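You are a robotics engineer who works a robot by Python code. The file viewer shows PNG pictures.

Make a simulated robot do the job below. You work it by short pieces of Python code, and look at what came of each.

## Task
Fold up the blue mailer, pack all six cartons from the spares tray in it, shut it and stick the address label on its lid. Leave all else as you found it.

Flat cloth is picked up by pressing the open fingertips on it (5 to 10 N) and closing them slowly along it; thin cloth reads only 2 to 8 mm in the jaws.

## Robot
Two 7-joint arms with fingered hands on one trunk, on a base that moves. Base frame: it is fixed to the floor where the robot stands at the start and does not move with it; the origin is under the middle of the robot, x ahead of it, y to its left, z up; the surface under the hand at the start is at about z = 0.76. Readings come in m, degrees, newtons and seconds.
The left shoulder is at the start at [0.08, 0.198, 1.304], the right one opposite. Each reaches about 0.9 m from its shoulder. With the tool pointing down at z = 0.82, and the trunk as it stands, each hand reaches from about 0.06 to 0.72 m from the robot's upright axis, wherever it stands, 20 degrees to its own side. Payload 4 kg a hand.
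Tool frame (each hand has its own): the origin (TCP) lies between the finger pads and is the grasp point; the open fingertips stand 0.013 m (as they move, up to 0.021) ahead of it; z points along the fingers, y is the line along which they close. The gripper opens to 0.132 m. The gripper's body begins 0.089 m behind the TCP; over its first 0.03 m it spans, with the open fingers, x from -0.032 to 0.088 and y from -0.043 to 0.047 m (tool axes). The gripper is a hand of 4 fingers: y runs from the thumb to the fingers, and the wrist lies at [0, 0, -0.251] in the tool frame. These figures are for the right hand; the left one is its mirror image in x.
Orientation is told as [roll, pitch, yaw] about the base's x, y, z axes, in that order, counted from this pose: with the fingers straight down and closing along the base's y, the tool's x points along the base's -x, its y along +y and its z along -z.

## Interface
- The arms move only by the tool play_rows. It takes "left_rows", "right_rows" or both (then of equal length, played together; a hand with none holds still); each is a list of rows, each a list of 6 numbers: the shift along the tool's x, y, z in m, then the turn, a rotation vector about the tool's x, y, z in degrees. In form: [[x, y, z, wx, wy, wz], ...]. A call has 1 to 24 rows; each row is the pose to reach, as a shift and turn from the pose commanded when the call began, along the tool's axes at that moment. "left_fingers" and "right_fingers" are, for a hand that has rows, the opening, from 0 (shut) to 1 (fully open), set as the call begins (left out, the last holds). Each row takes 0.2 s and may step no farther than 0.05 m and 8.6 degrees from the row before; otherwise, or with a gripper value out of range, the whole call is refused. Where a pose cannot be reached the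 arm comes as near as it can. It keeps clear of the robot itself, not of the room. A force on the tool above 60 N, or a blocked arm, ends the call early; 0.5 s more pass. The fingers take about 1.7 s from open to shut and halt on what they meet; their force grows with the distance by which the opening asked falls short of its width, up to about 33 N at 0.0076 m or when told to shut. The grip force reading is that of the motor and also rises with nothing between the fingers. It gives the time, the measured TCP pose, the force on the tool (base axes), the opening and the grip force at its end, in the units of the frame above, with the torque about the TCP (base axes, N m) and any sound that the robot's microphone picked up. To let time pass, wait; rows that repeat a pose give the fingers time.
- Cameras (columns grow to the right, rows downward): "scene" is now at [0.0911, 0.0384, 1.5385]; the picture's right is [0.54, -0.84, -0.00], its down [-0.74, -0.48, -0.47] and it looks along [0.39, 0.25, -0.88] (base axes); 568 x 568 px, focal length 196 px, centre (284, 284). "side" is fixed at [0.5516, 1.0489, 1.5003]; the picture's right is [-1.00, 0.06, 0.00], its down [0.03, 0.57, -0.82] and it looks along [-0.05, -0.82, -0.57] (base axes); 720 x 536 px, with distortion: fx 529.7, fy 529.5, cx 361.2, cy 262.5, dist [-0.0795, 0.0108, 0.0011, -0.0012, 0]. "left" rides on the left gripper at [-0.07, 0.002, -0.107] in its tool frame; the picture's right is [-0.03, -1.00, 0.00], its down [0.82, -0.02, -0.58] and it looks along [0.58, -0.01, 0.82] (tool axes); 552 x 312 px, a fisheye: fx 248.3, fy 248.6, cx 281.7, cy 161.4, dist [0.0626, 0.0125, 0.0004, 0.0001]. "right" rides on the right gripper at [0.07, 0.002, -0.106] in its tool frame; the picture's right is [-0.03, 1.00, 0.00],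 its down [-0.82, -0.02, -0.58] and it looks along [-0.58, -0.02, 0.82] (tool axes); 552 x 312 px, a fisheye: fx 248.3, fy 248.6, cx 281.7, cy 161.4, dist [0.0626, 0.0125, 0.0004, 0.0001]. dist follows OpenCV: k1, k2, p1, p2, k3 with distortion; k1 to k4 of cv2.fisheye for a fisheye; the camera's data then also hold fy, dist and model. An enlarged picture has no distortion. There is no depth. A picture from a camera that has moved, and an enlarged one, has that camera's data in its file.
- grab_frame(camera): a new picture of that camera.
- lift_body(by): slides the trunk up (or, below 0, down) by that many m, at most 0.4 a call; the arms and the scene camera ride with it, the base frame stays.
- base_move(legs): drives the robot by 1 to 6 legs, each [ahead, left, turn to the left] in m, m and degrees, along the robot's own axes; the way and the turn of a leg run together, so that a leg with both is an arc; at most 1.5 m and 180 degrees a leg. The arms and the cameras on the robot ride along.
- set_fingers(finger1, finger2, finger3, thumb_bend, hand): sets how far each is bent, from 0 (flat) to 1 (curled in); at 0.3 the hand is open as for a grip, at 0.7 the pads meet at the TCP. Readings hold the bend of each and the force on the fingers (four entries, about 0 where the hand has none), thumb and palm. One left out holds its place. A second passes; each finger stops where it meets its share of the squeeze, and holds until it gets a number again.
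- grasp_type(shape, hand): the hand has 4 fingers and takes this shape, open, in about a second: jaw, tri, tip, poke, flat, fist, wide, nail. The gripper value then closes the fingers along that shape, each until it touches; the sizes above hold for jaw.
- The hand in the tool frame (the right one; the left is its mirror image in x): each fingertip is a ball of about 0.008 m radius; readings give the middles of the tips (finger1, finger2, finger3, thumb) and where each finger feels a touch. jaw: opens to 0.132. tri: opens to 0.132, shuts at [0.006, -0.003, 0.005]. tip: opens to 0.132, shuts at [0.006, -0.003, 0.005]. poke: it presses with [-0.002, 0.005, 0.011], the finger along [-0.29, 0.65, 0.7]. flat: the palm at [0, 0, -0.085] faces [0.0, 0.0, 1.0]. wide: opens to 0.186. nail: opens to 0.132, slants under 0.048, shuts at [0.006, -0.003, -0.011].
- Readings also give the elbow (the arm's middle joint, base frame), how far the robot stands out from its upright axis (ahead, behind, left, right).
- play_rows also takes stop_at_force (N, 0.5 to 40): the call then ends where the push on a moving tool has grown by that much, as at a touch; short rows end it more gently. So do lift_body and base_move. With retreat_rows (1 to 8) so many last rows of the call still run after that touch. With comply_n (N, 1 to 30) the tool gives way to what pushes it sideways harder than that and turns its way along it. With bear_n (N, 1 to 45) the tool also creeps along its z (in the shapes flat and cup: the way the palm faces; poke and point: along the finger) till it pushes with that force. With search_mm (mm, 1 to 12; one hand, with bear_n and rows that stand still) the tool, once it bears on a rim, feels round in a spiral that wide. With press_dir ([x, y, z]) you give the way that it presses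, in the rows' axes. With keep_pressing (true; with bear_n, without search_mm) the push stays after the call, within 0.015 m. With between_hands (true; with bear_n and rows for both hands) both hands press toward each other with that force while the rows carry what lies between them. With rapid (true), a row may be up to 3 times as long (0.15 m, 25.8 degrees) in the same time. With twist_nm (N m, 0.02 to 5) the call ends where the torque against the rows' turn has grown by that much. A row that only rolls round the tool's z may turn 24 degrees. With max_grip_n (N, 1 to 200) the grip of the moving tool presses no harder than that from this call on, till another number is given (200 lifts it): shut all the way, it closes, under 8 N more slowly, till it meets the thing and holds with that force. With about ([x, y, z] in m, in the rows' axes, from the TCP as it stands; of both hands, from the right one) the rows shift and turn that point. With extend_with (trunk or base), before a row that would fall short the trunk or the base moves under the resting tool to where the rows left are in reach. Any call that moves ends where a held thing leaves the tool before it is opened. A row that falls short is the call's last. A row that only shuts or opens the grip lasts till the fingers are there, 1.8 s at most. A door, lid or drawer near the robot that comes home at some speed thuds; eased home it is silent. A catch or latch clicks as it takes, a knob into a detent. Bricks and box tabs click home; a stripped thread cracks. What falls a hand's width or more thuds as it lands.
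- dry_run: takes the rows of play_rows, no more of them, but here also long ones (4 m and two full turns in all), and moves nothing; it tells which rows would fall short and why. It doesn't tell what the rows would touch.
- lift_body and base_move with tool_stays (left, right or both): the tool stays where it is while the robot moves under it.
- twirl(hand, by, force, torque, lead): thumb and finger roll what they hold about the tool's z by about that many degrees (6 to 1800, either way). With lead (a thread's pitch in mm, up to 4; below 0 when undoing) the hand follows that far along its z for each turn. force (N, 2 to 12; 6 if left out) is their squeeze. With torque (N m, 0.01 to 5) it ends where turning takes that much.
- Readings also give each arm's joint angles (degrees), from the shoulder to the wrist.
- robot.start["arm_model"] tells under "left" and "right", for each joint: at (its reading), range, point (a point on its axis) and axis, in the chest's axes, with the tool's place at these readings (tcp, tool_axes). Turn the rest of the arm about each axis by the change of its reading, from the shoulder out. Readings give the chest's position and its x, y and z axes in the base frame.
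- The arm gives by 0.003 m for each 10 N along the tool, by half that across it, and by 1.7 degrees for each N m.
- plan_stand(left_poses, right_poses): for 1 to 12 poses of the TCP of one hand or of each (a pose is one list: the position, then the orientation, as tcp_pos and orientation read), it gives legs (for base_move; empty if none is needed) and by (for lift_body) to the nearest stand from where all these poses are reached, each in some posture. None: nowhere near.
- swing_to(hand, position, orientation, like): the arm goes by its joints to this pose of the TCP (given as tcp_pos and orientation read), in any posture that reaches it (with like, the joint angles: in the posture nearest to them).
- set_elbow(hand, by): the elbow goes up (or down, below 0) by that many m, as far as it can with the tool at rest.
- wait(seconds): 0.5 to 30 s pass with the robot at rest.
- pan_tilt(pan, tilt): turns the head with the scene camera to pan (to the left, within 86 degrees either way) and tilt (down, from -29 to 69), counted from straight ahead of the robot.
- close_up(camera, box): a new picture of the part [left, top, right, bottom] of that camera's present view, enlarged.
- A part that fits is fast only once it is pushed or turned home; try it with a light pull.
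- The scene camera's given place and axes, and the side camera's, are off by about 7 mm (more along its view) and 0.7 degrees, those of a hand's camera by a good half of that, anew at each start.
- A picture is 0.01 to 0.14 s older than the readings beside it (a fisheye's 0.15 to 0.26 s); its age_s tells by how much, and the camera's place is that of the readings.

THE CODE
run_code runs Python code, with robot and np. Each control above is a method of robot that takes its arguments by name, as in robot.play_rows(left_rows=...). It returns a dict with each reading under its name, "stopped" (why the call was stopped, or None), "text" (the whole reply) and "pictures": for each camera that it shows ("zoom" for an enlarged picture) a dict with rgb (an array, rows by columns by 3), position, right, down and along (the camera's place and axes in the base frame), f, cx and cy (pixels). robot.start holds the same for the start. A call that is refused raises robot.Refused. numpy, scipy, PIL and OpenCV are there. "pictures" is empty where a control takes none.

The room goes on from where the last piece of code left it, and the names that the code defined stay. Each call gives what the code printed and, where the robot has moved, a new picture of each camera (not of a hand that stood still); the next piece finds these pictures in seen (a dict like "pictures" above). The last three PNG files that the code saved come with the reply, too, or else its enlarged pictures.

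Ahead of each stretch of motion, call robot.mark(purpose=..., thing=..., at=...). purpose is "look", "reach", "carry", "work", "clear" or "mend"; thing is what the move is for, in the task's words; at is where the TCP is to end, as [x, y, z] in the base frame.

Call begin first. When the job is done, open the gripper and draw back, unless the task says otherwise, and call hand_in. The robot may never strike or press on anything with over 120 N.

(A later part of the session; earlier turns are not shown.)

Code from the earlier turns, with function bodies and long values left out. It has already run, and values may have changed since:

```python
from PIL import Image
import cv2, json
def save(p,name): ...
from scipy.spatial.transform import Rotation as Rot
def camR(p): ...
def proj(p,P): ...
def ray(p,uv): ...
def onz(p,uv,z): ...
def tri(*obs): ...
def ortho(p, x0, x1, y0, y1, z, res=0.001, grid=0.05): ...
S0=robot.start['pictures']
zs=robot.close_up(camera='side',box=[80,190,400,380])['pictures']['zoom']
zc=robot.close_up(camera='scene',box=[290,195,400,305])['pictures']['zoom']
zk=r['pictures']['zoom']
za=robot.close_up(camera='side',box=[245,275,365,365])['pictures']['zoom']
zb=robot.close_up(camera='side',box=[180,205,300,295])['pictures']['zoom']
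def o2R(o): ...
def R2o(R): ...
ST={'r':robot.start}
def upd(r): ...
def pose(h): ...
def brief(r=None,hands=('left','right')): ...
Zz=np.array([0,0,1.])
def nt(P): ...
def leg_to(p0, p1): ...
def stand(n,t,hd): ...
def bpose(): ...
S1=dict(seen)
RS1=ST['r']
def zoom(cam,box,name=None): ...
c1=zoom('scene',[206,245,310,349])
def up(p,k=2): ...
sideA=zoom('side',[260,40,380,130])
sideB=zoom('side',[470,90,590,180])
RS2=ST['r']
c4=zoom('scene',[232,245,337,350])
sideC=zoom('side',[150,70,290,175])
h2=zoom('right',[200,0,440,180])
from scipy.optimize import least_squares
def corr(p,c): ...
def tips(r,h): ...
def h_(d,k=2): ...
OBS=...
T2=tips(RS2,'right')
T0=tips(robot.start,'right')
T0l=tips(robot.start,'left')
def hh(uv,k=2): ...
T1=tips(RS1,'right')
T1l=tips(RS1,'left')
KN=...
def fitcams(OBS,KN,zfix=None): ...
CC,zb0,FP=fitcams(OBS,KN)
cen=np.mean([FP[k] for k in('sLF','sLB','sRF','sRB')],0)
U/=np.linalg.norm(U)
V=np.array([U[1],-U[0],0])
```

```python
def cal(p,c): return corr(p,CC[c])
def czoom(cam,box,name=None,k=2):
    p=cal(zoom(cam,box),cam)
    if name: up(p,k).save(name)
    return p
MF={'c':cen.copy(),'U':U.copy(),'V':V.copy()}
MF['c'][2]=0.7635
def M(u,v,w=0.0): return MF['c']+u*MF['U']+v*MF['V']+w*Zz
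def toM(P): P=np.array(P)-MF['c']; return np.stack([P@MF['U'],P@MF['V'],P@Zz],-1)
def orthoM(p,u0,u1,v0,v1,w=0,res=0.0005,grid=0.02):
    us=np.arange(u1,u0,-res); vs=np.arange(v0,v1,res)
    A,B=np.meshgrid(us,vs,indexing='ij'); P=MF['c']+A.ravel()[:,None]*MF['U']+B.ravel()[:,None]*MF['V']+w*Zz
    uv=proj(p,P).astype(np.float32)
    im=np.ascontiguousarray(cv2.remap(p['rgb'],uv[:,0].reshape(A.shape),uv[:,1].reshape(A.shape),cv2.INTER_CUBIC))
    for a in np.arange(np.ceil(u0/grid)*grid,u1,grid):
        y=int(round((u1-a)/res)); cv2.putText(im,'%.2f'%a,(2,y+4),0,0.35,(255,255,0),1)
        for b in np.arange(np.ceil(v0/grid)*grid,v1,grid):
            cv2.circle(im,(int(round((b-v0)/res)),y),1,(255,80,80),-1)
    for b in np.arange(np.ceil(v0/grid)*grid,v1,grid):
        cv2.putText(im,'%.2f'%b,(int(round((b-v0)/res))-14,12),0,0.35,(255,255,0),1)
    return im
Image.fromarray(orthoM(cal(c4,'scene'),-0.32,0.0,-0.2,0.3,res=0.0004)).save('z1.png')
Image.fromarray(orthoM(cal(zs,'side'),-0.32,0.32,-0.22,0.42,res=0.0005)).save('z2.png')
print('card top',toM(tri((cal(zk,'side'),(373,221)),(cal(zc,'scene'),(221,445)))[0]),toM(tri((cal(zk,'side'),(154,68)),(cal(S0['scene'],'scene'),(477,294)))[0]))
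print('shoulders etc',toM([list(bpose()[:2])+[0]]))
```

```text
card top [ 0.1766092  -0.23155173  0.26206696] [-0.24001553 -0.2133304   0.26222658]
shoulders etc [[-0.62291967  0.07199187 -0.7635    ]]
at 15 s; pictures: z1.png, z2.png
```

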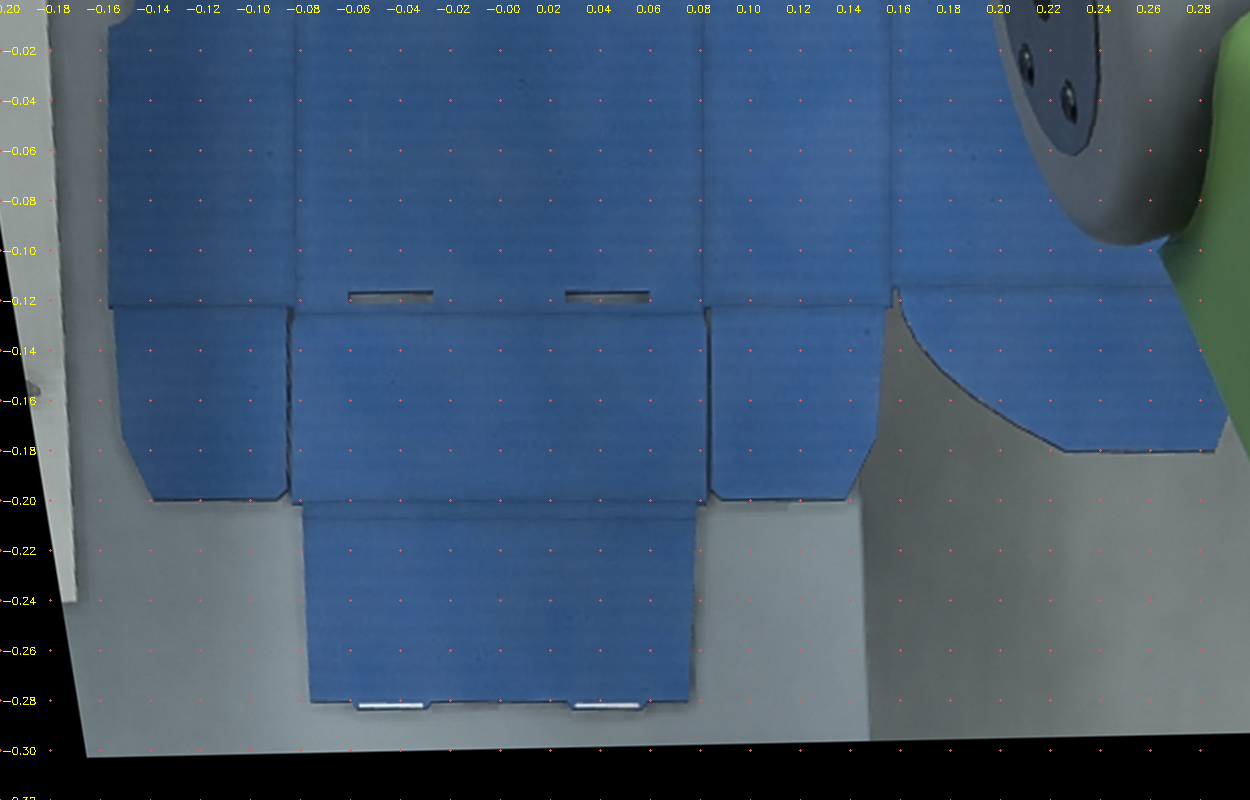

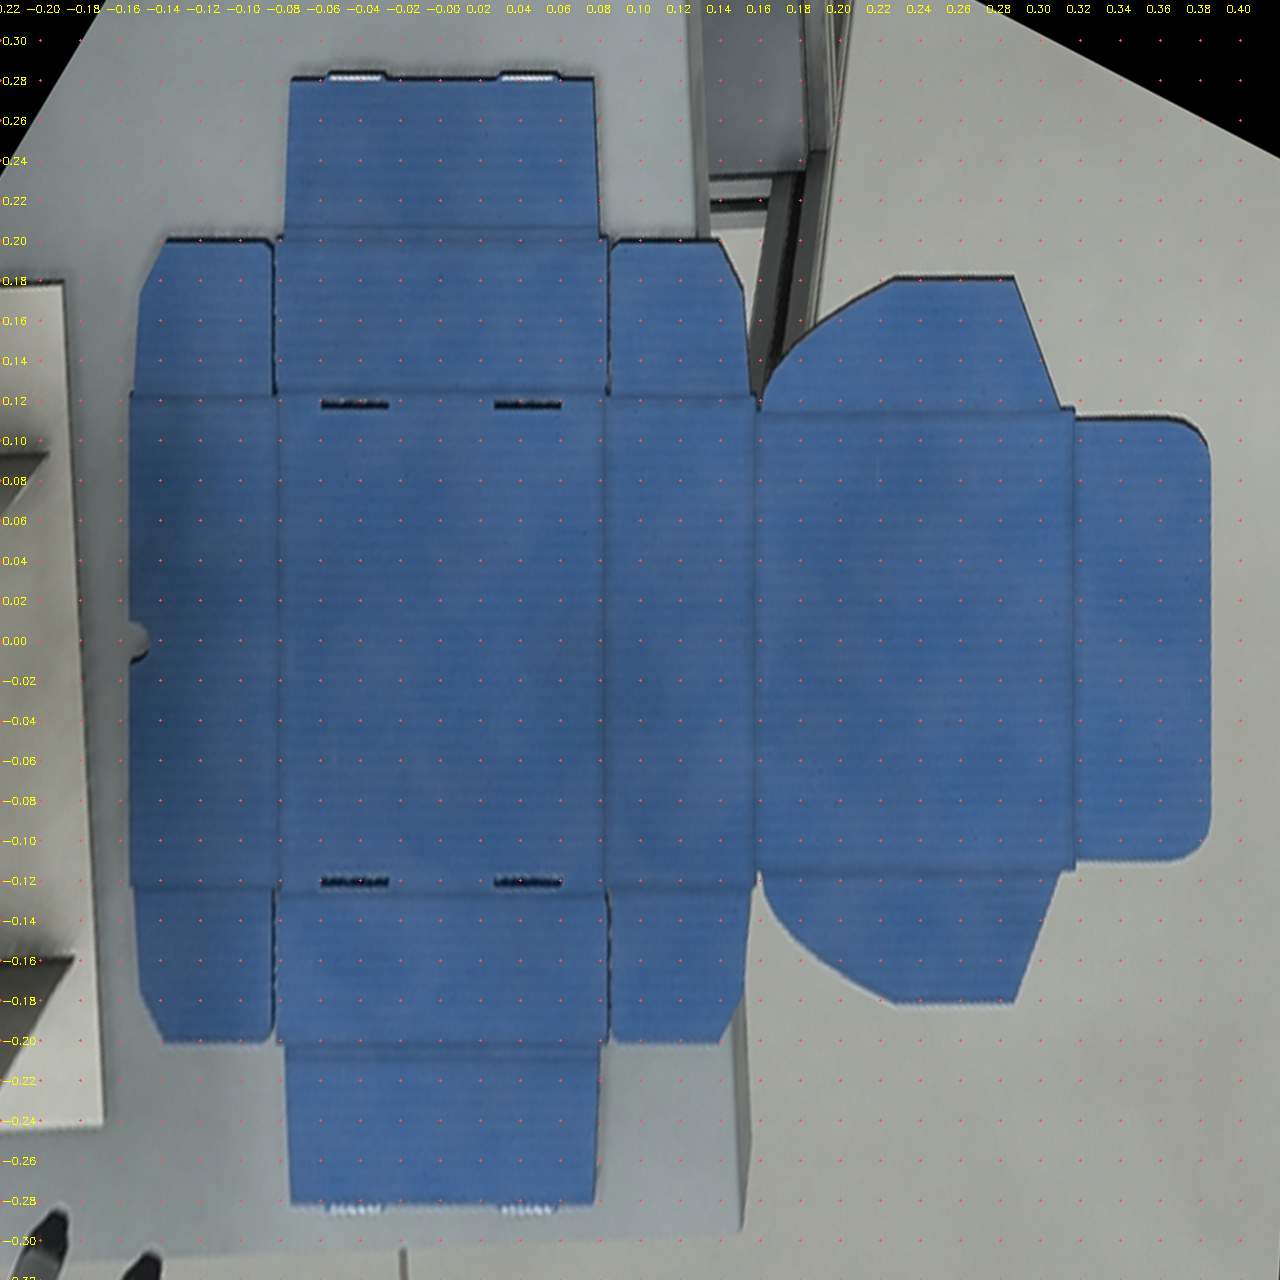

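```python
AM=robot.start['arm_model']
def chest(r=None):
    r=r or ST['r']; return np.array(r['chest position'],float), np.array(r['chest axes'],float).T
def fk(h,q,ch=None):
    m=AM[h]; c,Rc=ch or chest(); R=np.eye(3); t=np.zeros(3); pts=[]; axs=[]
    for i in range(7):
        p=np.array(m['point'][i]); a=np.array(m['axis'][i]); a=a/np.linalg.norm(a)
        pts.append(c+Rc@(R@p+t)); axs.append(Rc@R@a)
        Ri=Rot.from_rotvec(a*np.radians(q[i]-m['at'][i])).as_matrix()
        t=R@(p-Ri@p)+t; R=R@Ri
    return c+Rc@(R@np.array(m['tcp'])+t), Rc@R@np.array(m['tool_axes']).T, np.array(pts), np.array(axs)
for h in('left','right'):
    P,R,pts,_=fk(h,ST['r'][h+'_joint angles']); print(h,P-pose(h)[0],R2o(R),pts[3]-ST['r'][h+'_elbow'])
def ik(h,P,R,q0,ch=None,it=60):
    q=np.array(q0,float); lim=np.array(AM[h]['range'])
    for _ in range(it):
        p,Rq,pts,axs=fk(h,q,ch); e=np.r_[P-p,0.3*Rot.from_matrix(R@Rq.T).as_rotvec()]
        if np.linalg.norm(e)<2e-4: break
        J=np.vstack([np.cross(axs,p-pts).T,0.3*axs.T]); free=np.ones(7,bool)
        for _ in range(3):
            Jf=J*free; d=np.degrees(Jf.T@np.linalg.solve(Jf@Jf.T+1e-4*np.eye(6),e))
            bad=((q<=lim[:,0]+1e-6)&(d<0))|((q>=lim[:,1]-1e-6)&(d>0))
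            if not bad.any(): break
            free&=~bad
        d*=min(1,10/max(abs(d).max(),1e-9)); q=np.clip(q+d,lim[:,0],lim[:,1])
    return q,np.linalg.norm(e)
def Rzy(z,y):
    z=np.array(z,float); z/=np.linalg.norm(z); y=np.array(y,float); y=y-z*(y@z); y/=np.linalg.norm(y); return np.stack([np.cross(y,z),y,z],1)
from scipy.spatial.transform import Slerp
from scipy.interpolate import PchipInterpolator
def path(way,step=0.03,rstep=6.5,n=None,smooth=True):
    # way: list of (P,R); returns poses after the first
    Ps=np.array([w[0] for w in way]); Rs=Rot.from_matrix([w[1] for w in way])
    d=[max(np.linalg.norm(Ps[i+1]-Ps[i])/step,np.degrees((Rs[i].inv()*Rs[i+1]).magnitude())/rstep,1e-3) for i in range(len(way)-1)]
    s=np.r_[0,np.cumsum(d)]; n=n or max(1,int(np.ceil(s[-1]))); ss=np.linspace(0,s[-1],n+1)[1:]
    PP=PchipInterpolator(s,Ps)(ss) if smooth and len(way)>2 else np.stack([np.interp(ss,s,Ps[:,k]) for k in range(3)],1)
    RR=Slerp(s,Rs)(np.clip(ss,0,s[-1])).as_matrix()
    return list(zip(PP,RR))
def sim(h,poses,q0=None,ch=None,every=3,frame=None):
    q=np.array(q0 if q0 is not None else ST['r'][h+'_joint angles'],float); out=[]
    for i,(P,R) in enumerate(poses):
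        q,e=ik(h,P,R,q,ch); pts=fk(h,q,ch)[2]; out.append((q,e,pts))
        if every and (i%every==0 or i==len(poses)-1 or e>0.002):
            f=frame or toM; print(i,'q',np.round(q).astype(int),'err %.3f'%e,'tcp',np.round(f(P),3),'wrist',np.round(f(pts[5]),3),'elbow',np.round(f(pts[3]),3))
    return out
M0=dict(MF)
def frame(c,deg):
    a=np.radians(deg); return {'c':np.array(c,float),'U':np.array([np.cos(a),np.sin(a),0]),'V':np.array([np.sin(a),-np.cos(a),0])}
def FM(F,u,v,w=0.0): return F['c']+u*F['U']+v*F['V']+w*Zz
def toF(F,P): P=np.array(P)-F['c']; return np.stack([P@F['U'],P@F['V'],P@Zz],-1)
F1=frame(FM(M0,-0.18,0.035),114.1+20)
c,Rc=chest(); ch=(c+[0,0,-0.15],Rc)
Pr,Rr=pose('right')
Rh=Rzy(-Zz,-M0['U']); Rh1=Rzy(-Zz,-F1['U'])
o=sim('right',path([(Pr+[0,0,-0.15],Rr),(FM(M0,-0.035,0.035,0.013),Rh),(FM(F1,-0.035,0.035,0.013),Rh1)]),ch=ch)
Pl,Rl=pose('left')
for sg in(1,-1):
    print('left',sg)
    def Rw(phi): z=np.cos(np.radians(phi))*F1['V']-np.sin(np.radians(phi))*Zz; return Rzy(z,-sg*(np.sin(np.radians(phi))*F1['V']+np.cos(np.radians(phi))*Zz))
    o=sim('left',path([(Pl+[0,0,-0.1],Rl),(FM(F1,-0.12,-0.2,0.05),Rw(45)),(FM(F1,-0.12,-0.147,0.0),Rw(45)),(FM(F1,-0.12,-0.06,0.06),Rw(80))]),ch=ch)
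```

```text
left [ 0.00236481 -0.00096119  0.00204202] [4.30942871e-02 2.05712512e-02 1.15164748e+02] [-0.00106256  0.00075059 -0.00122905]
right [ 0.00209756 -0.00221253  0.00037167] [9.04868347e-04 9.23143580e-03 1.15200835e+02] [ 0.00032507 -0.00020243 -0.00153667]
0 q [-17  48  10  54 121 146  41] err 0.000 tcp [0.019 0.091 0.165] wrist [0.02  0.091 0.416] elbow [-0.263  0.182  0.336]
3 q [-18  50   2  51 133 130  36] err 0.000 tcp [0.02  0.074 0.109] wrist [0.02  0.074 0.36 ] elbow [-0.268  0.175  0.326]
6 q [-20  50  -1  48 140 119  25] err 0.000 tcp [0.011 0.061 0.063] wrist [0.012 0.061 0.315] elbow [-0.275  0.17   0.316]
9 q [-21  47  -2  48 142 114  11] err 0.000 tcp [-0.005  0.05   0.031] wrist [-0.004  0.049  0.282] elbow [-0.288  0.167  0.301]
12 q [-23  42  -1  52 142 115  -7] err 0.000 tcp [-0.026  0.039  0.014] wrist [-0.026  0.039  0.266] elbow [-0.305  0.165  0.283]
15 q [-25  31   5  64 137 124 -23] err 0.000 tcp [-0.068  0.038  0.013] wrist [-0.068  0.038  0.264] elbow [-0.343  0.174  0.249]
18 q [-27   8  15  86 126 140 -42] err 0.000 tcp [-0.165  0.068  0.013] wrist [-0.165  0.068  0.264] elbow [-0.429  0.211  0.201]
19 q [-28   0  18  92 124 143 -47] err 0.000 tcp [-0.201  0.08   0.013] wrist [-0.201  0.08   0.264] elbow [-0.461  0.227  0.191]
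left 1
0 q [ 40 -49  95  73 110 164 160] err 0.029 tcp [-0.302 -0.315  0.196] wrist [-0.315 -0.325  0.426] elbow [-0.529 -0.138  0.307]
1 q [ 41 -55  95  77 115 164 163] err 0.025 tcp [-0.313 -0.288  0.182] wrist [-0.33  -0.316  0.413] elbow [-0.545 -0.124  0.307]
2 q [ 42 -60  95  79 119 164 166] err 0.018 tcp [-0.322 -0.262  0.167] wrist [-0.343 -0.311  0.4  ] elbow [-0.558 -0.112  0.308]
3 q [ 43 -64  95  80 124 164 168] err 0.009 tcp [-0.331 -0.238  0.152] wrist [-0.353 -0.309  0.386] elbow [-0.567 -0.102  0.309]
6 q [ 48 -63  77  90 136 164 172] err 0.003 tcp [-0.351 -0.17   0.102] wrist [-0.391 -0.299  0.316] elbow [-0.592 -0.07   0.279]
7 q [ 50 -61  69  93 140 164 172] err 0.007 tcp [-0.355 -0.15   0.085] wrist [-0.406 -0.296  0.286] elbow [-0.598 -0.058  0.265]
8 q [ 52 -57  59  96 144 164 172] err 0.010 tcp [-0.359 -0.13   0.067] wrist [-0.419 -0.292  0.256] elbow [-0.603 -0.046  0.25 ]
9 q [ 54 -52  47 100 147 164 172] err 0.013 tcp [-0.361 -0.111  0.049] wrist [-0.432 -0.287  0.224] elbow [-0.607 -0.034  0.235]
10 q [ 54 -39  21 113 148 164 172] err 0.026 tcp [-0.357 -0.091  0.024] wrist [-0.438 -0.276  0.197] elbow [-0.614 -0.024  0.208]
11 q [ 53 -18 -19 131 150 164 172] err 0.044 tcp [-0.347 -0.07   0.003] wrist [-0.437 -0.272  0.177] elbow [-0.617 -0.024  0.194]
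12 q [ 52 -20 -19 133 148 164 172] err 0.066 tcp [-0.34  -0.053  0.   ] wrist [-0.439 -0.265  0.186] elbow [-0.623 -0.019  0.197]
13 q [ 51 -22 -19 138 145 164 172] err 0.093 tcp [-0.334 -0.036  0.001] wrist [-0.443 -0.254  0.205] elbow [-0.632 -0.012  0.202]
14 q [ 50 -24 -19 143 142 164 172] err 0.120 tcp [-0.328 -0.02   0.006] wrist [-0.447 -0.243  0.225] elbow [-0.641 -0.006  0.207]
15 q [ 49 -26 -19 147 140 164 172] err 0.145 tcp [-0.323 -0.006  0.016] wrist [-0.453 -0.232  0.242] elbow [-0.651  0.001  0.213]
16 q [ 49 -30 -19 147 137 164 172] err 0.175 tcp [-0.318  0.008  0.033] wrist [-0.466 -0.22   0.233] elbow [-0.662  0.017  0.225]
17 q [ 53 -37 -19 147 136 164 172] err 0.223 tcp [-0.313  0.02   0.06 ] wrist [-0.492 -0.196  0.22 ] elbow [-0.673  0.051  0.25 ]
left -1
0 q [ 40 -44  95  72 107 164 150] err 0.021 tcp [-0.291 -0.339  0.209] wrist [-0.308 -0.332  0.444] elbow [-0.516 -0.15   0.31 ]
1 q [ 41 -46  95  75 109 164 145] err 0.014 tcp [-0.293 -0.334  0.208] wrist [-0.319 -0.328  0.448] elbow [-0.522 -0.145  0.308]
2 q [ 42 -49  95  78 111 164 139] err 0.007 tcp [-0.295 -0.329  0.207] wrist [-0.33  -0.326  0.451] elbow [-0.528 -0.14   0.308]
3 q [ 43 -51  95  81 114 164 133] err 0.000 tcp [-0.298 -0.323  0.205] wrist [-0.34  -0.325  0.452] elbow [-0.533 -0.135  0.307]
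6 q [ 48 -54  86  94 128 157 120] err 0.000 tcp [-0.305 -0.303  0.195] wrist [-0.377 -0.317  0.436] elbow [-0.553 -0.114  0.286]
9 q [ 53 -57  79 101 142 151 105] err 0.000 tcp [-0.314 -0.279  0.181] wrist [-0.409 -0.314  0.411] elbow [-0.569 -0.089  0.275]
12 q [ 58 -61  76 103 153 148  86] err 0.000 tcp [-0.324 -0.252  0.162] wrist [-0.433 -0.313  0.38 ] elbow [-0.579 -0.064  0.274]
15 q [ 61 -66  75 100 159 147  64] err 0.000 tcp [-0.333 -0.221  0.14 ] wrist [-0.446 -0.312  0.345] elbow [-0.585 -0.046  0.279]
18 q [ 62 -66  72  97 159 149  41] err 0.000 tcp [-0.343 -0.187  0.114] wrist [-0.449 -0.308  0.307] elbow [-0.589 -0.037  0.277]
21 q [ 58 -66  69  92 160 149  22] err 0.000 tcp [-0.352 -0.151  0.084] wrist [-0.44  -0.298  0.268] elbow [-0.598 -0.034  0.274]
24 q [ 51 -64  67  87 163 145   9] err 0.000 tcp [-0.361 -0.114  0.052] wrist [-0.423 -0.28   0.23 ] elbow [-0.61 -0.04  0.27]
26 q [ 43 -18 -19 133 164 148  17] err 0.015 tcp [-0.348 -0.074  0.006] wrist [-0.409 -0.254  0.19 ] elbow [-0.632 -0.041  0.192]
27 q [ 36 -17 -19 135 164 145  25] err 0.034 tcp [-0.34  -0.055  0.   ] wrist [-0.393 -0.24   0.202] elbow [-0.638 -0.054  0.191]
28 q [ 19 -16 -19 140 164 135  48] err 0.038 tcp [-0.334 -0.038  0.001] wrist [-0.363 -0.192  0.231] elbow [-0.649 -0.088  0.189]
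29 q [  1 -17 -19 142 164 122  71] err 0.021 tcp [-0.328 -0.022  0.006] wrist [-0.356 -0.134  0.241] elbow [-0.659 -0.122  0.19 ]
30 q [-10 -16 -18 142 160 118  83] err 0.000 tcp [-0.323 -0.006  0.015] wrist [-0.356 -0.099  0.247] elbow [-0.655 -0.143  0.189]
32 q [-27  -5 -15 143 121 156  73] err 0.000 tcp [-0.313  0.02   0.06 ] wrist [-0.328 -0.021  0.308] elbow [-0.575 -0.142  0.171]
at 15 s; pictures: none, as the robot has not moved
```

```python
def rows_for(h,poses):
    P0,Ra=pose(h)
    return [list(map(float,np.r_[Ra.T@(P-P0),np.degrees(Rot.from_matrix(Ra.T@R).as_rotvec())])) for P,R in poses]
def play(left=None,right=None,lf=None,rf=None,show=True,**kw):
    n=max(len(left or []),len(right or []))
    if left: left=list(left)+[left[-1]]*(n-len(left))
    if right: right=list(right)+[right[-1]]*(n-len(right))
    k=int(np.ceil(n/24)); size=int(np.ceil(n/k))
    for i in range(0,n,size):
        a=dict(kw)
        if left:
            a['left_rows']=rows_for('left',left[i:i+size])
            if lf is not None and i==0: a['left_fingers']=float(lf)
        if right:
            a['right_rows']=rows_for('right',right[i:i+size])
            if rf is not None and i==0: a['right_fingers']=float(rf)
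        r=upd(robot.play_rows(**a))
        if r['stopped']: break
    if show:
        brief(r)
        ex=[l for l in r['text'].split('\n') if not l.startswith(('left_','right_','time_s','trunk travel','robot x','stands out','chest','head pan'))]
        if ex: print('  TEXT:',' | '.join(ex))
    return r
def dry(left=None,right=None):
    a={}
    if left: a['left_rows']=rows_for('left',left)
    if right: a['right_rows']=rows_for('right',right)
    print(robot.dry_run(**a)['text'])
def mark(p,thing,at): robot.mark(purpose=p,thing=thing,at=[float(x) for x in at])
Ph=FM(M0,-0.035,0.033,0.028)
mark('reach','blue mailer',Ph)
upd(robot.lift_body(by=-0.11)); brief()
Pr,Rr=pose('right'); Pl,Rl=pose('left')
Rlv=Rzy(-Zz,F1['V']); Rlm=Rzy(-Zz,Rot.from_euler('z',80,degrees=True).apply(F1['V']))
pr=path([(Pr,Rr),(Ph+[0,0,0.05],Rot.from_euler('z',-12,degrees=True).as_matrix()@Rh),(Ph,Rh)],n=22)
pl=path([(Pl,Rl),(FM(M0,-0.34,-0.26,0.19),Rlm),(FM(M0,-0.34,-0.17,0.13),Rlv)],n=22)
print(R2o(Rlm),R2o(Rlv)); dry(pl,pr)
```

```text
t 16.4 stopped: None | base [1.0201, -0.5391, 115.0] chest z 1.3134
  left [0.5052, -0.4051, 0.9644] [-0.1, 0.1, 115.2] F [-0.7, -0.1, -0.3] open 0.1318 grip 0.1 ff [0.0, 0.0, 0.1, 0.1, 0.1, 0.0] elbow [0.764, -0.526, 1.1048] q [39.4, -39.7, 89.9, 67.9, 105.7, 164.1, 156.2]
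  right [0.7844, 0.0528, 0.9895] [0.0, 0.1, 115.1] F [0.0, 0.8, 0.1] open 0.132 grip 0.0 ff [0.0, 0.0, 0.0, 0.0, 0.0, 0.0] elbow [0.9764, -0.1661, 1.144] q [-16.0, 45.6, 14.3, 55.7, 113.6, 155.3, 39.7]
[ 0.   0.  34.1] [  0.    0.  -45.9]
left hand would fall short: row 1, 2, 3, 4, 5, 6, 7, 8, 9, 10, 11, 12, 13, 14, 15, 16, 17, 18, 19, 20, 21, 22 (row 1: the arm would meet the robot's body; short by 0.009 m and 7.0 degrees; the last pose is in reach with the trunk moved by 0.05 m; with extend_with the robot looks for a place from which the rows are in reach)
left fingertips at the last pose, as now bent (base frame): [[0.751, -0.341, 0.888], [0.726, -0.315, 0.888], [0.62, -0.418, 0.888], [0.645, -0.444, 0.888]]
right fingertips at the last pose, as now bent (base frame): [[0.792, -0.078, 0.786], [0.759, -0.093, 0.786], [0.698, 0.042, 0.787], [0.731, 0.057, 0.787]]
at 16 s; pictures: scene, right, left, side
```

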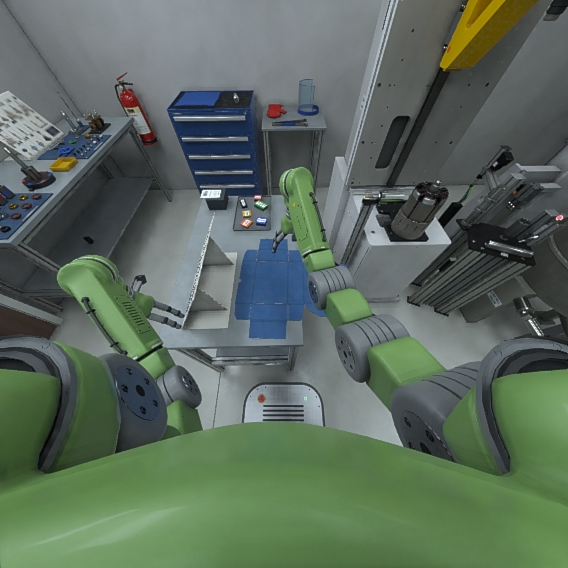

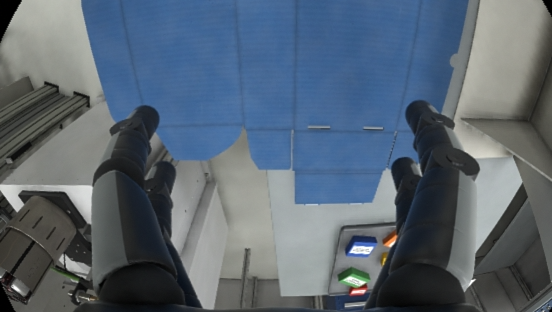

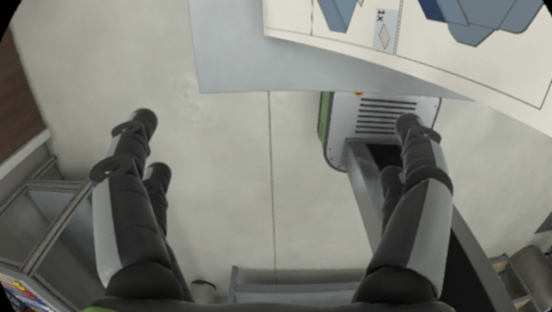

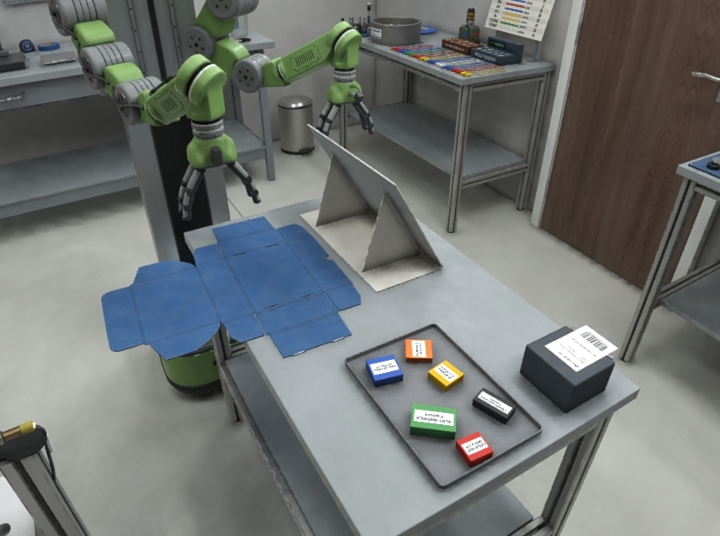

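```python
pr=path([(Pr,Rr),(Ph+[0,0,0.05],Rot.from_euler('z',-12,degrees=True).as_matrix()@Rh),(Ph,Rh)],n=14)
r=play(right=pr,rf=0.6)
print(toM(tips(r,'right')), r['right_fingertips'], r['right_bend'])
mark('work','blue mailer',Ph-[0,0,0.01])
r=play(right=[pose('right')]*7,bear_n=10,keep_pressing=True)
print(toM(tips(r,'right')), r['right_fingertips'], r['right_bend'])
```

```text
t 20.4 stopped: None | base [1.0201, -0.5391, 115.0] chest z 1.3134
  left [0.5054, -0.4047, 0.9629] [-0.1, 0.1, 115.2] F [0.3, 0.5, -0.5] open 0.1318 grip 0.0 ff [0.0, 0.1, 0.0, 0.0, 0.1, 0.0] elbow [0.7674, -0.5288, 1.1046] q [39.4, -39.6, 89.8, 67.8, 105.7, 164.1, 156.3]
  right [0.7442, -0.0175, 0.7924] [-0.2, 0.0, -155.9] F [1.1, -0.2, 0.5] open 0.0794 grip 0.0 ff [0.0, 0.1, 0.0, 0.1, 0.0, 0.0] elbow [0.9762, -0.2203, 1.0834] q [-24.1, 39.9, 1.8, 47.8, 145.2, 108.3, -9.5]
  TEXT: right joints allow a turn about the tool's z of: [180.0, -160.0]
[[-0.08171058  0.0507098   0.02393387]
 [-0.08161026  0.0151098   0.02353423]
 [ 0.01328708  0.01550694  0.02446548]
 [ 0.01239514  0.05120697  0.02246236]] [[0.0176, 0.0476, 0.0048], [-0.018, 0.0475, 0.0052], [-0.0176, -0.0474, 0.0046], [0.0181, -0.0465, 0.0066]] [0.46, 0.46, 0.46, 0.47]
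t 22.3 stopped: None | base [1.0202, -0.5391, 115.0] chest z 1.3133
  left [0.5058, -0.4057, 0.9636] [-0.1, 0.1, 115.2] F [0.6, 0.9, 0.3] open 0.1318 grip 0.1 ff [0.0, 0.1, 0.0, 0.0, 0.0, 0.0] elbow [0.7676, -0.5267, 1.1072] q [39.3, -39.4, 89.6, 67.8, 105.7, 164.0, 156.4]
  right [0.7418, -0.0177, 0.7759] [0.0, -0.2, -155.8] F [3.3, -0.6, 9.9] open 0.0794 grip 0.0 ff [2.8, 2.5, 4.4, 0.1, 0.0, 0.0] elbow [0.9712, -0.214, 1.0883] q [-24.0, 42.9, -1.0, 43.4, 148.0, 102.8, -7.1]
  TEXT: right joints allow a turn about the tool's z of: [180.0, -170.0]
[[-0.08089951  0.0485035   0.00753859]
 [-0.08086272  0.0129022   0.00726286]
 [ 0.01403785  0.0131358   0.00786146]
 [ 0.01320122  0.04883014  0.00573686]] [[0.0176, 0.0476, 0.0048], [-0.018, 0.0475, 0.0052], [-0.0176, -0.0474, 0.0046], [0.0181, -0.0465, 0.0066]] [0.46, 0.46, 0.46, 0.46]
at 22 s; pictures: scene, right, side
```

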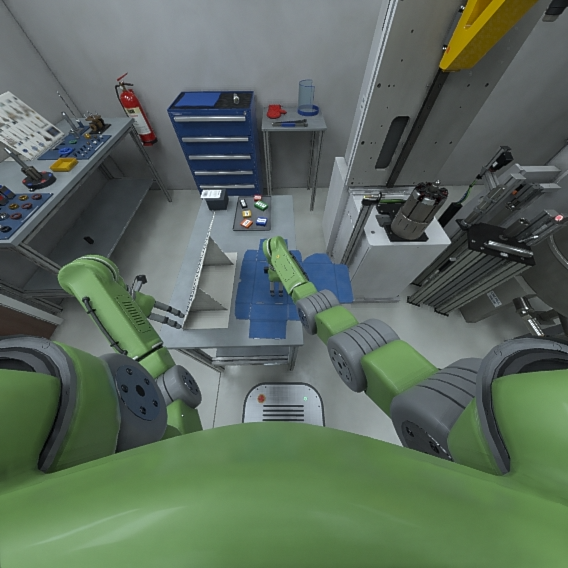

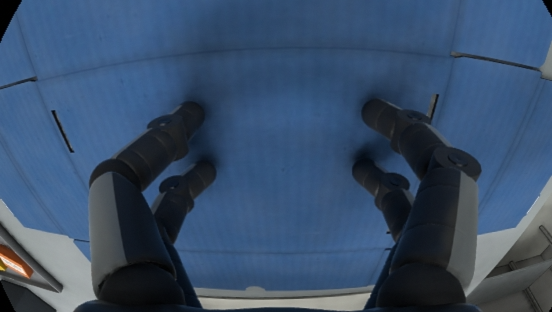

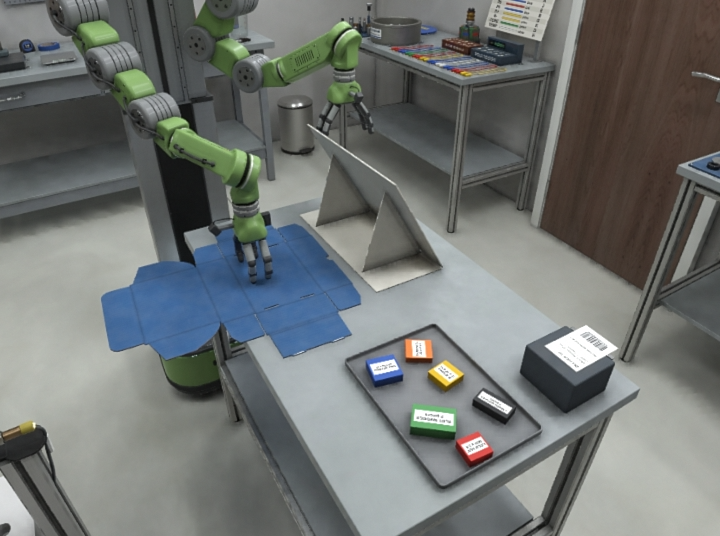

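```python
P,R=pose('right'); hm=toF(M0,P); fw=np.array([np.cos(np.radians(115)),np.sin(np.radians(115)),0])
Pt=FM(F1,*hm)+0.11*fw; Rt=Rot.from_euler('z',20,degrees=True).as_matrix()@R
mark('work','blue mailer',FM(F1,*hm))
r=play(right=path([(P,R),(Pt,Rt)],n=9),bear_n=8,keep_pressing=True)
```

```text
t 24.6 stopped: None | base [1.0201, -0.5391, 115.0] chest z 1.3136
  left [0.5054, -0.4057, 0.9635] [-0.1, 0.1, 115.2] F [0.6, -0.2, -0.6] open 0.1318 grip 0.1 ff [0.1, 0.0, 0.0, 0.0, 0.1, 0.0] elbow [0.7679, -0.5309, 1.1039] q [39.3, -39.4, 89.7, 67.7, 105.6, 164.1, 156.3]
  right [0.8045, -0.0512, 0.777] [-0.1, -0.1, -135.9] F [-1.5, 0.6, 8.6] open 0.0789 grip 0.0 ff [2.9, 5.7, 2.0, 0.1, 0.1, 0.1] elbow [1.0306, -0.2608, 1.0334] q [-22.2, 20.9, 10.4, 64.9, 140.1, 118.4, -36.7]
  TEXT: right joints allow a turn about the tool's z of: [210.0, -140.0]
at 25 s; pictures: scene, right, side
```

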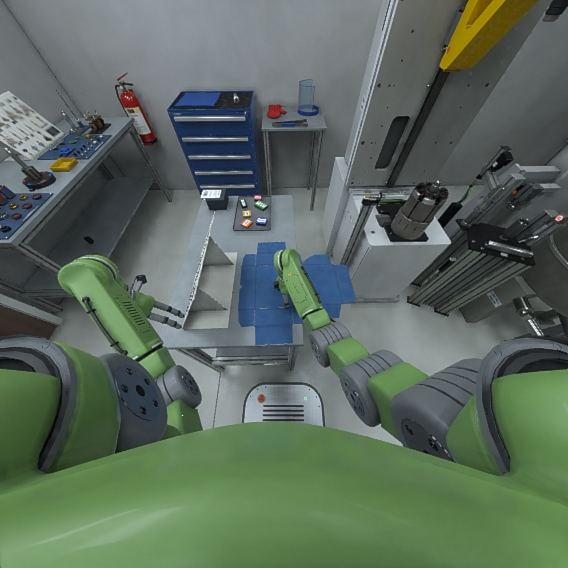

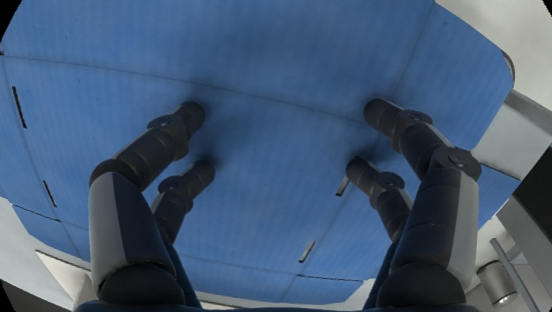

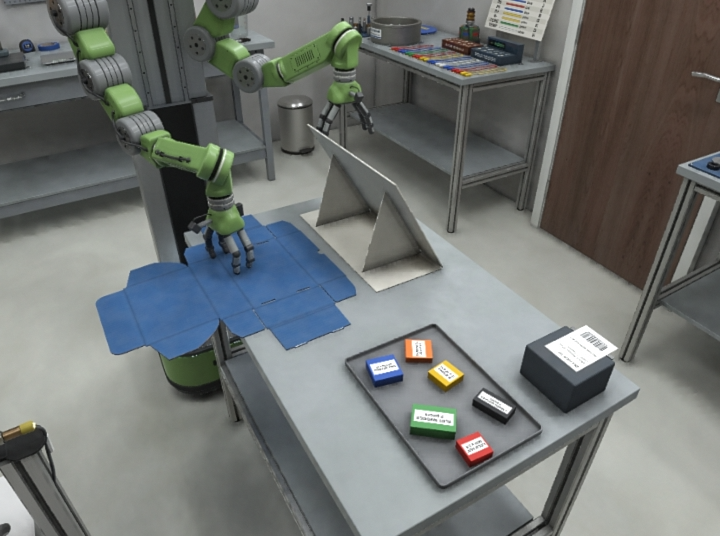

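```python
MFs=dict(MF); MF.update(M0)
zs2=czoom('side',[70,190,390,390])
Image.fromarray(orthoM(zs2,-0.40,0.32,-0.24,0.46,res=0.0007)).save('z1.png')
zc2=czoom('scene',[230,230,360,360]); Image.fromarray(orthoM(zc2,-0.40,0.32,-0.24,0.46,res=0.0007)).save('z2.png')
print(r['text'])
```

```text
time_s: 24.6
left_tcp_pos: [0.5054, -0.4057, 0.9635]
left_orientation: [-0.1, 0.1, 115.2]
left_wrist_force: [0.6, -0.2, -0.6]
left_ft_torque: [-0.02, -0.01, 0.01]
left_opening: 0.1318
left_grasp_force: 0.1
left_shape: jaw
left_bend: [0.3, 0.3, 0.3, 0.3]
left_finger forces: [0.1, 0.0, 0.0, 0.0, 0.1, 0.0]
left_fingertips: [[-0.0178, 0.074, 0.0048], [0.0189, 0.0734, 0.0055], [0.0179, -0.0738, 0.0046], [-0.0187, -0.0737, 0.0052]]
left_joint angles: [39.3, -39.4, 89.7, 67.7, 105.6, 164.1, 156.3]
left_elbow: [0.7679, -0.5309, 1.1039]
right_tcp_pos: [0.8045, -0.0512, 0.777]
right_orientation: [-0.1, -0.1, -135.9]
right_wrist_force: [-1.5, 0.6, 8.6]
right_still pressing with: 8
right_ft_torque: [-0.18, -0.08, -0.16]
right_opening: 0.0789
right_grasp_force: 0.0
right_shape: jaw
right_bend: [0.45, 0.48, 0.46, 0.46]
right_finger forces: [2.9, 5.7, 2.0, 0.1, 0.1, 0.1]
right_fingertips: [[0.0179, 0.0506, 0.0048], [-0.0178, 0.0449, 0.0039], [-0.0183, -0.0486, 0.0049], [0.0181, -0.0465, 0.0066]]
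right_touch: [[0.0188, 0.0521, 0.0139], [-0.019, 0.0459, 0.0131], [-0.0176, -0.0495, 0.014], -]
right_joint angles: [-22.2, 20.9, 10.4, 64.9, 140.1, 118.4, -36.7]
right_elbow: [1.0306, -0.2608, 1.0334]
right joints allow a turn about the tool's z of: [210.0, -140.0]
trunk travel left (down, up): [-0.721, 0.119]
robot x, y, heading: [1.0201, -0.5391, 115.0]
stands out: [0.608, 0.275, 0.492, 0.285]
chest position: [1.0183, -0.5356, 1.3136]
chest axes: [[-0.4255, 0.905, -0.0012], [-0.905, -0.4255, -0.0011], [-0.0015, 0.0006, 1.0]]
head pan, tilt: [0.0, 58.1]
at 25 s; pictures: z1.png, z2.png
```

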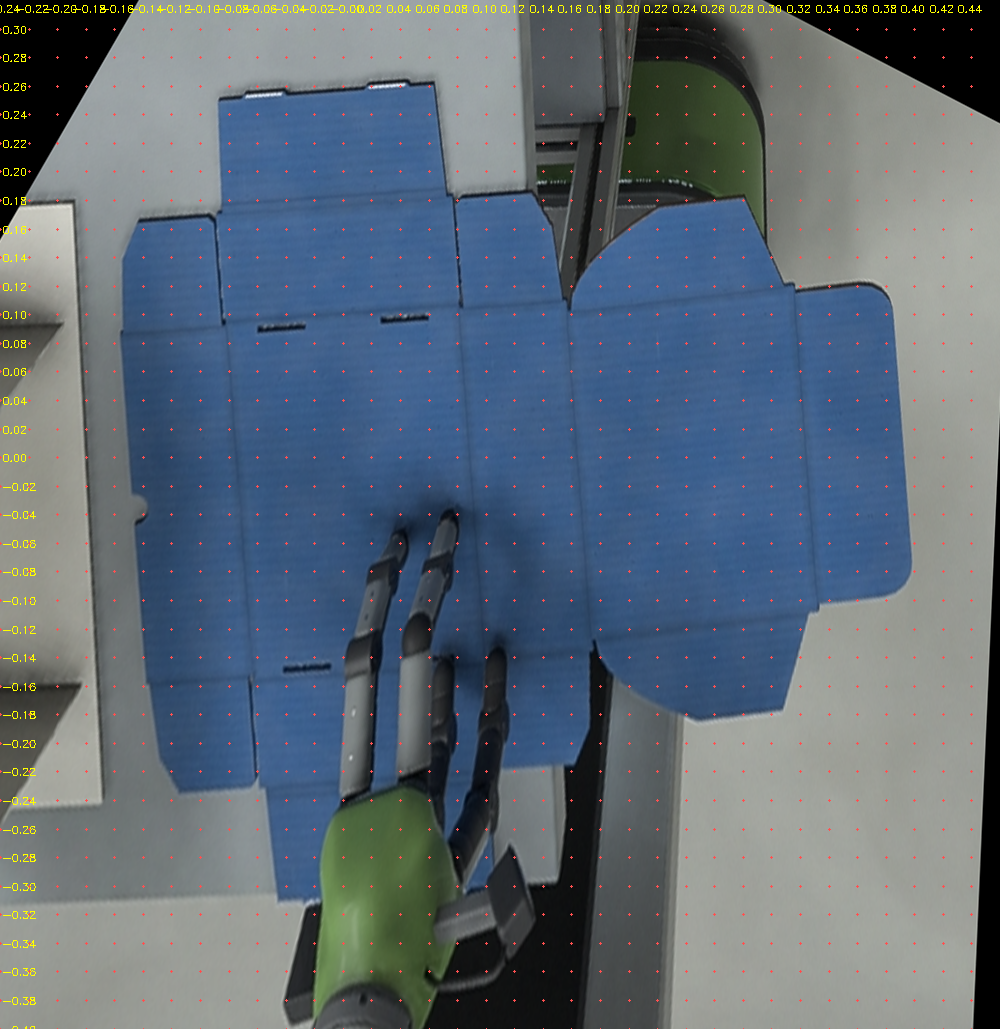

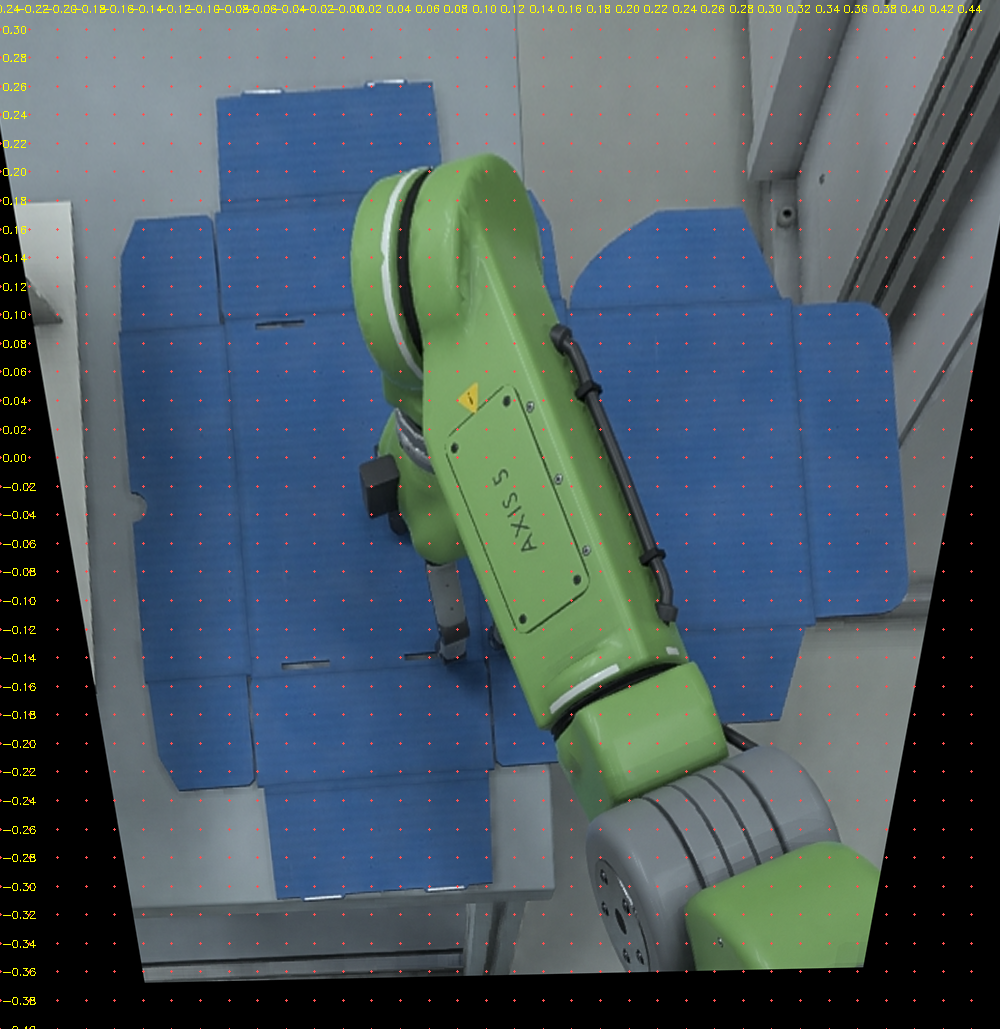

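```python
def fitframe(obs):
    # obs: list of (picture, uv, (u,v,w)) -> planar pose of the box
    def res(x):
        F=frame([x[0],x[1],0.7635],x[2]); return np.concatenate([proj(p,FM(F,*m))[0]-np.array(uv) for p,uv,m in obs])
    s=least_squares(res,[0.72,-0.03,120]); return frame([s.x[0],s.x[1],0.7635],s.x[2]),s.x,np.round(s.fun,1)
def fit2(src,dst):
    src=np.array(src,float); dst=np.array([FM(M0,*d)[:2] for d in dst])
    s=least_squares(lambda x:(np.array([FM(frame([x[0],x[1],0.7635],x[2]),*m)[:2] for m in src])-dst).ravel()*1000,[0.72,-0.03,120])
    print(np.round(s.x,4),np.round(s.fun,1)); return frame([s.x[0],s.x[1],0.7635],s.x[2])
px=lambda x,y:(0.32-y*0.0007,-0.24+x*0.0007)
F2=fit2([(0.1192,-0.0431),(0.1192,0.0431),(-0.1192,-0.0431),(0.2806,-0.0757),(0.2806,0.0757),(-0.2806,-0.0757),(-0.2806,0.0757)],
        [px(280.5,325.5),px(405,318),px(306,665.5),px(218,99),px(434,83),px(277,900),px(493,883)])
MF.update(F2); print(toF(M0,F2['c']))
mark('reach','blue mailer front wall',M(-0.09,-0.145,0.01))
r=upd(robot.grasp_type(shape='nail',hand='left')); brief(); print(r['left_fingertips'],r['left_bend'])
p=czoom('side',[300,60,410,143],'z1.png')
```

```text
[ 7.178000e-01 -1.810000e-02  1.183111e+02] [ 0.7 -0.1 -0.8  0.4  0.3  0.   0.2 -0.3  0.  -0.5 -0.3  0.6 -0.2 -0.2]
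[-0.02393024  0.00874146  0.        ]
t 25.5 stopped: None | base [1.0201, -0.5391, 115.0] chest z 1.3136
  left [0.5066, -0.4054, 0.9637] [-0.1, 0.1, 115.2] F [0.3, 0.1, -0.2] open 0.1318 grip 0.0 ff [0.0, 0.1, 0.0, 0.0, 0.0, 0.0] elbow [0.7679, -0.5309, 1.1039] q [39.3, -39.4, 89.7, 67.8, 105.7, 164.1, 156.3]
  right [0.8046, -0.0504, 0.778] [-0.2, -0.1, -136.0] F [-2.9, 1.3, 8.5] open 0.0788 grip 0.1 ff [4.1, 5.2, 2.7, 0.0, 0.1, 0.0] elbow [1.0306, -0.2608, 1.0334] q [-22.2, 20.8, 10.5, 65.0, 140.2, 118.2, -36.5]
[[-0.0178, 0.074, 0.0048], [0.0189, 0.0734, 0.0055], [0.0179, -0.0738, 0.0046], [-0.0187, -0.0737, 0.0052]] [0.3, 0.3, 0.3, 0.3]
at 25 s; pictures: scene, side, z1.png
```

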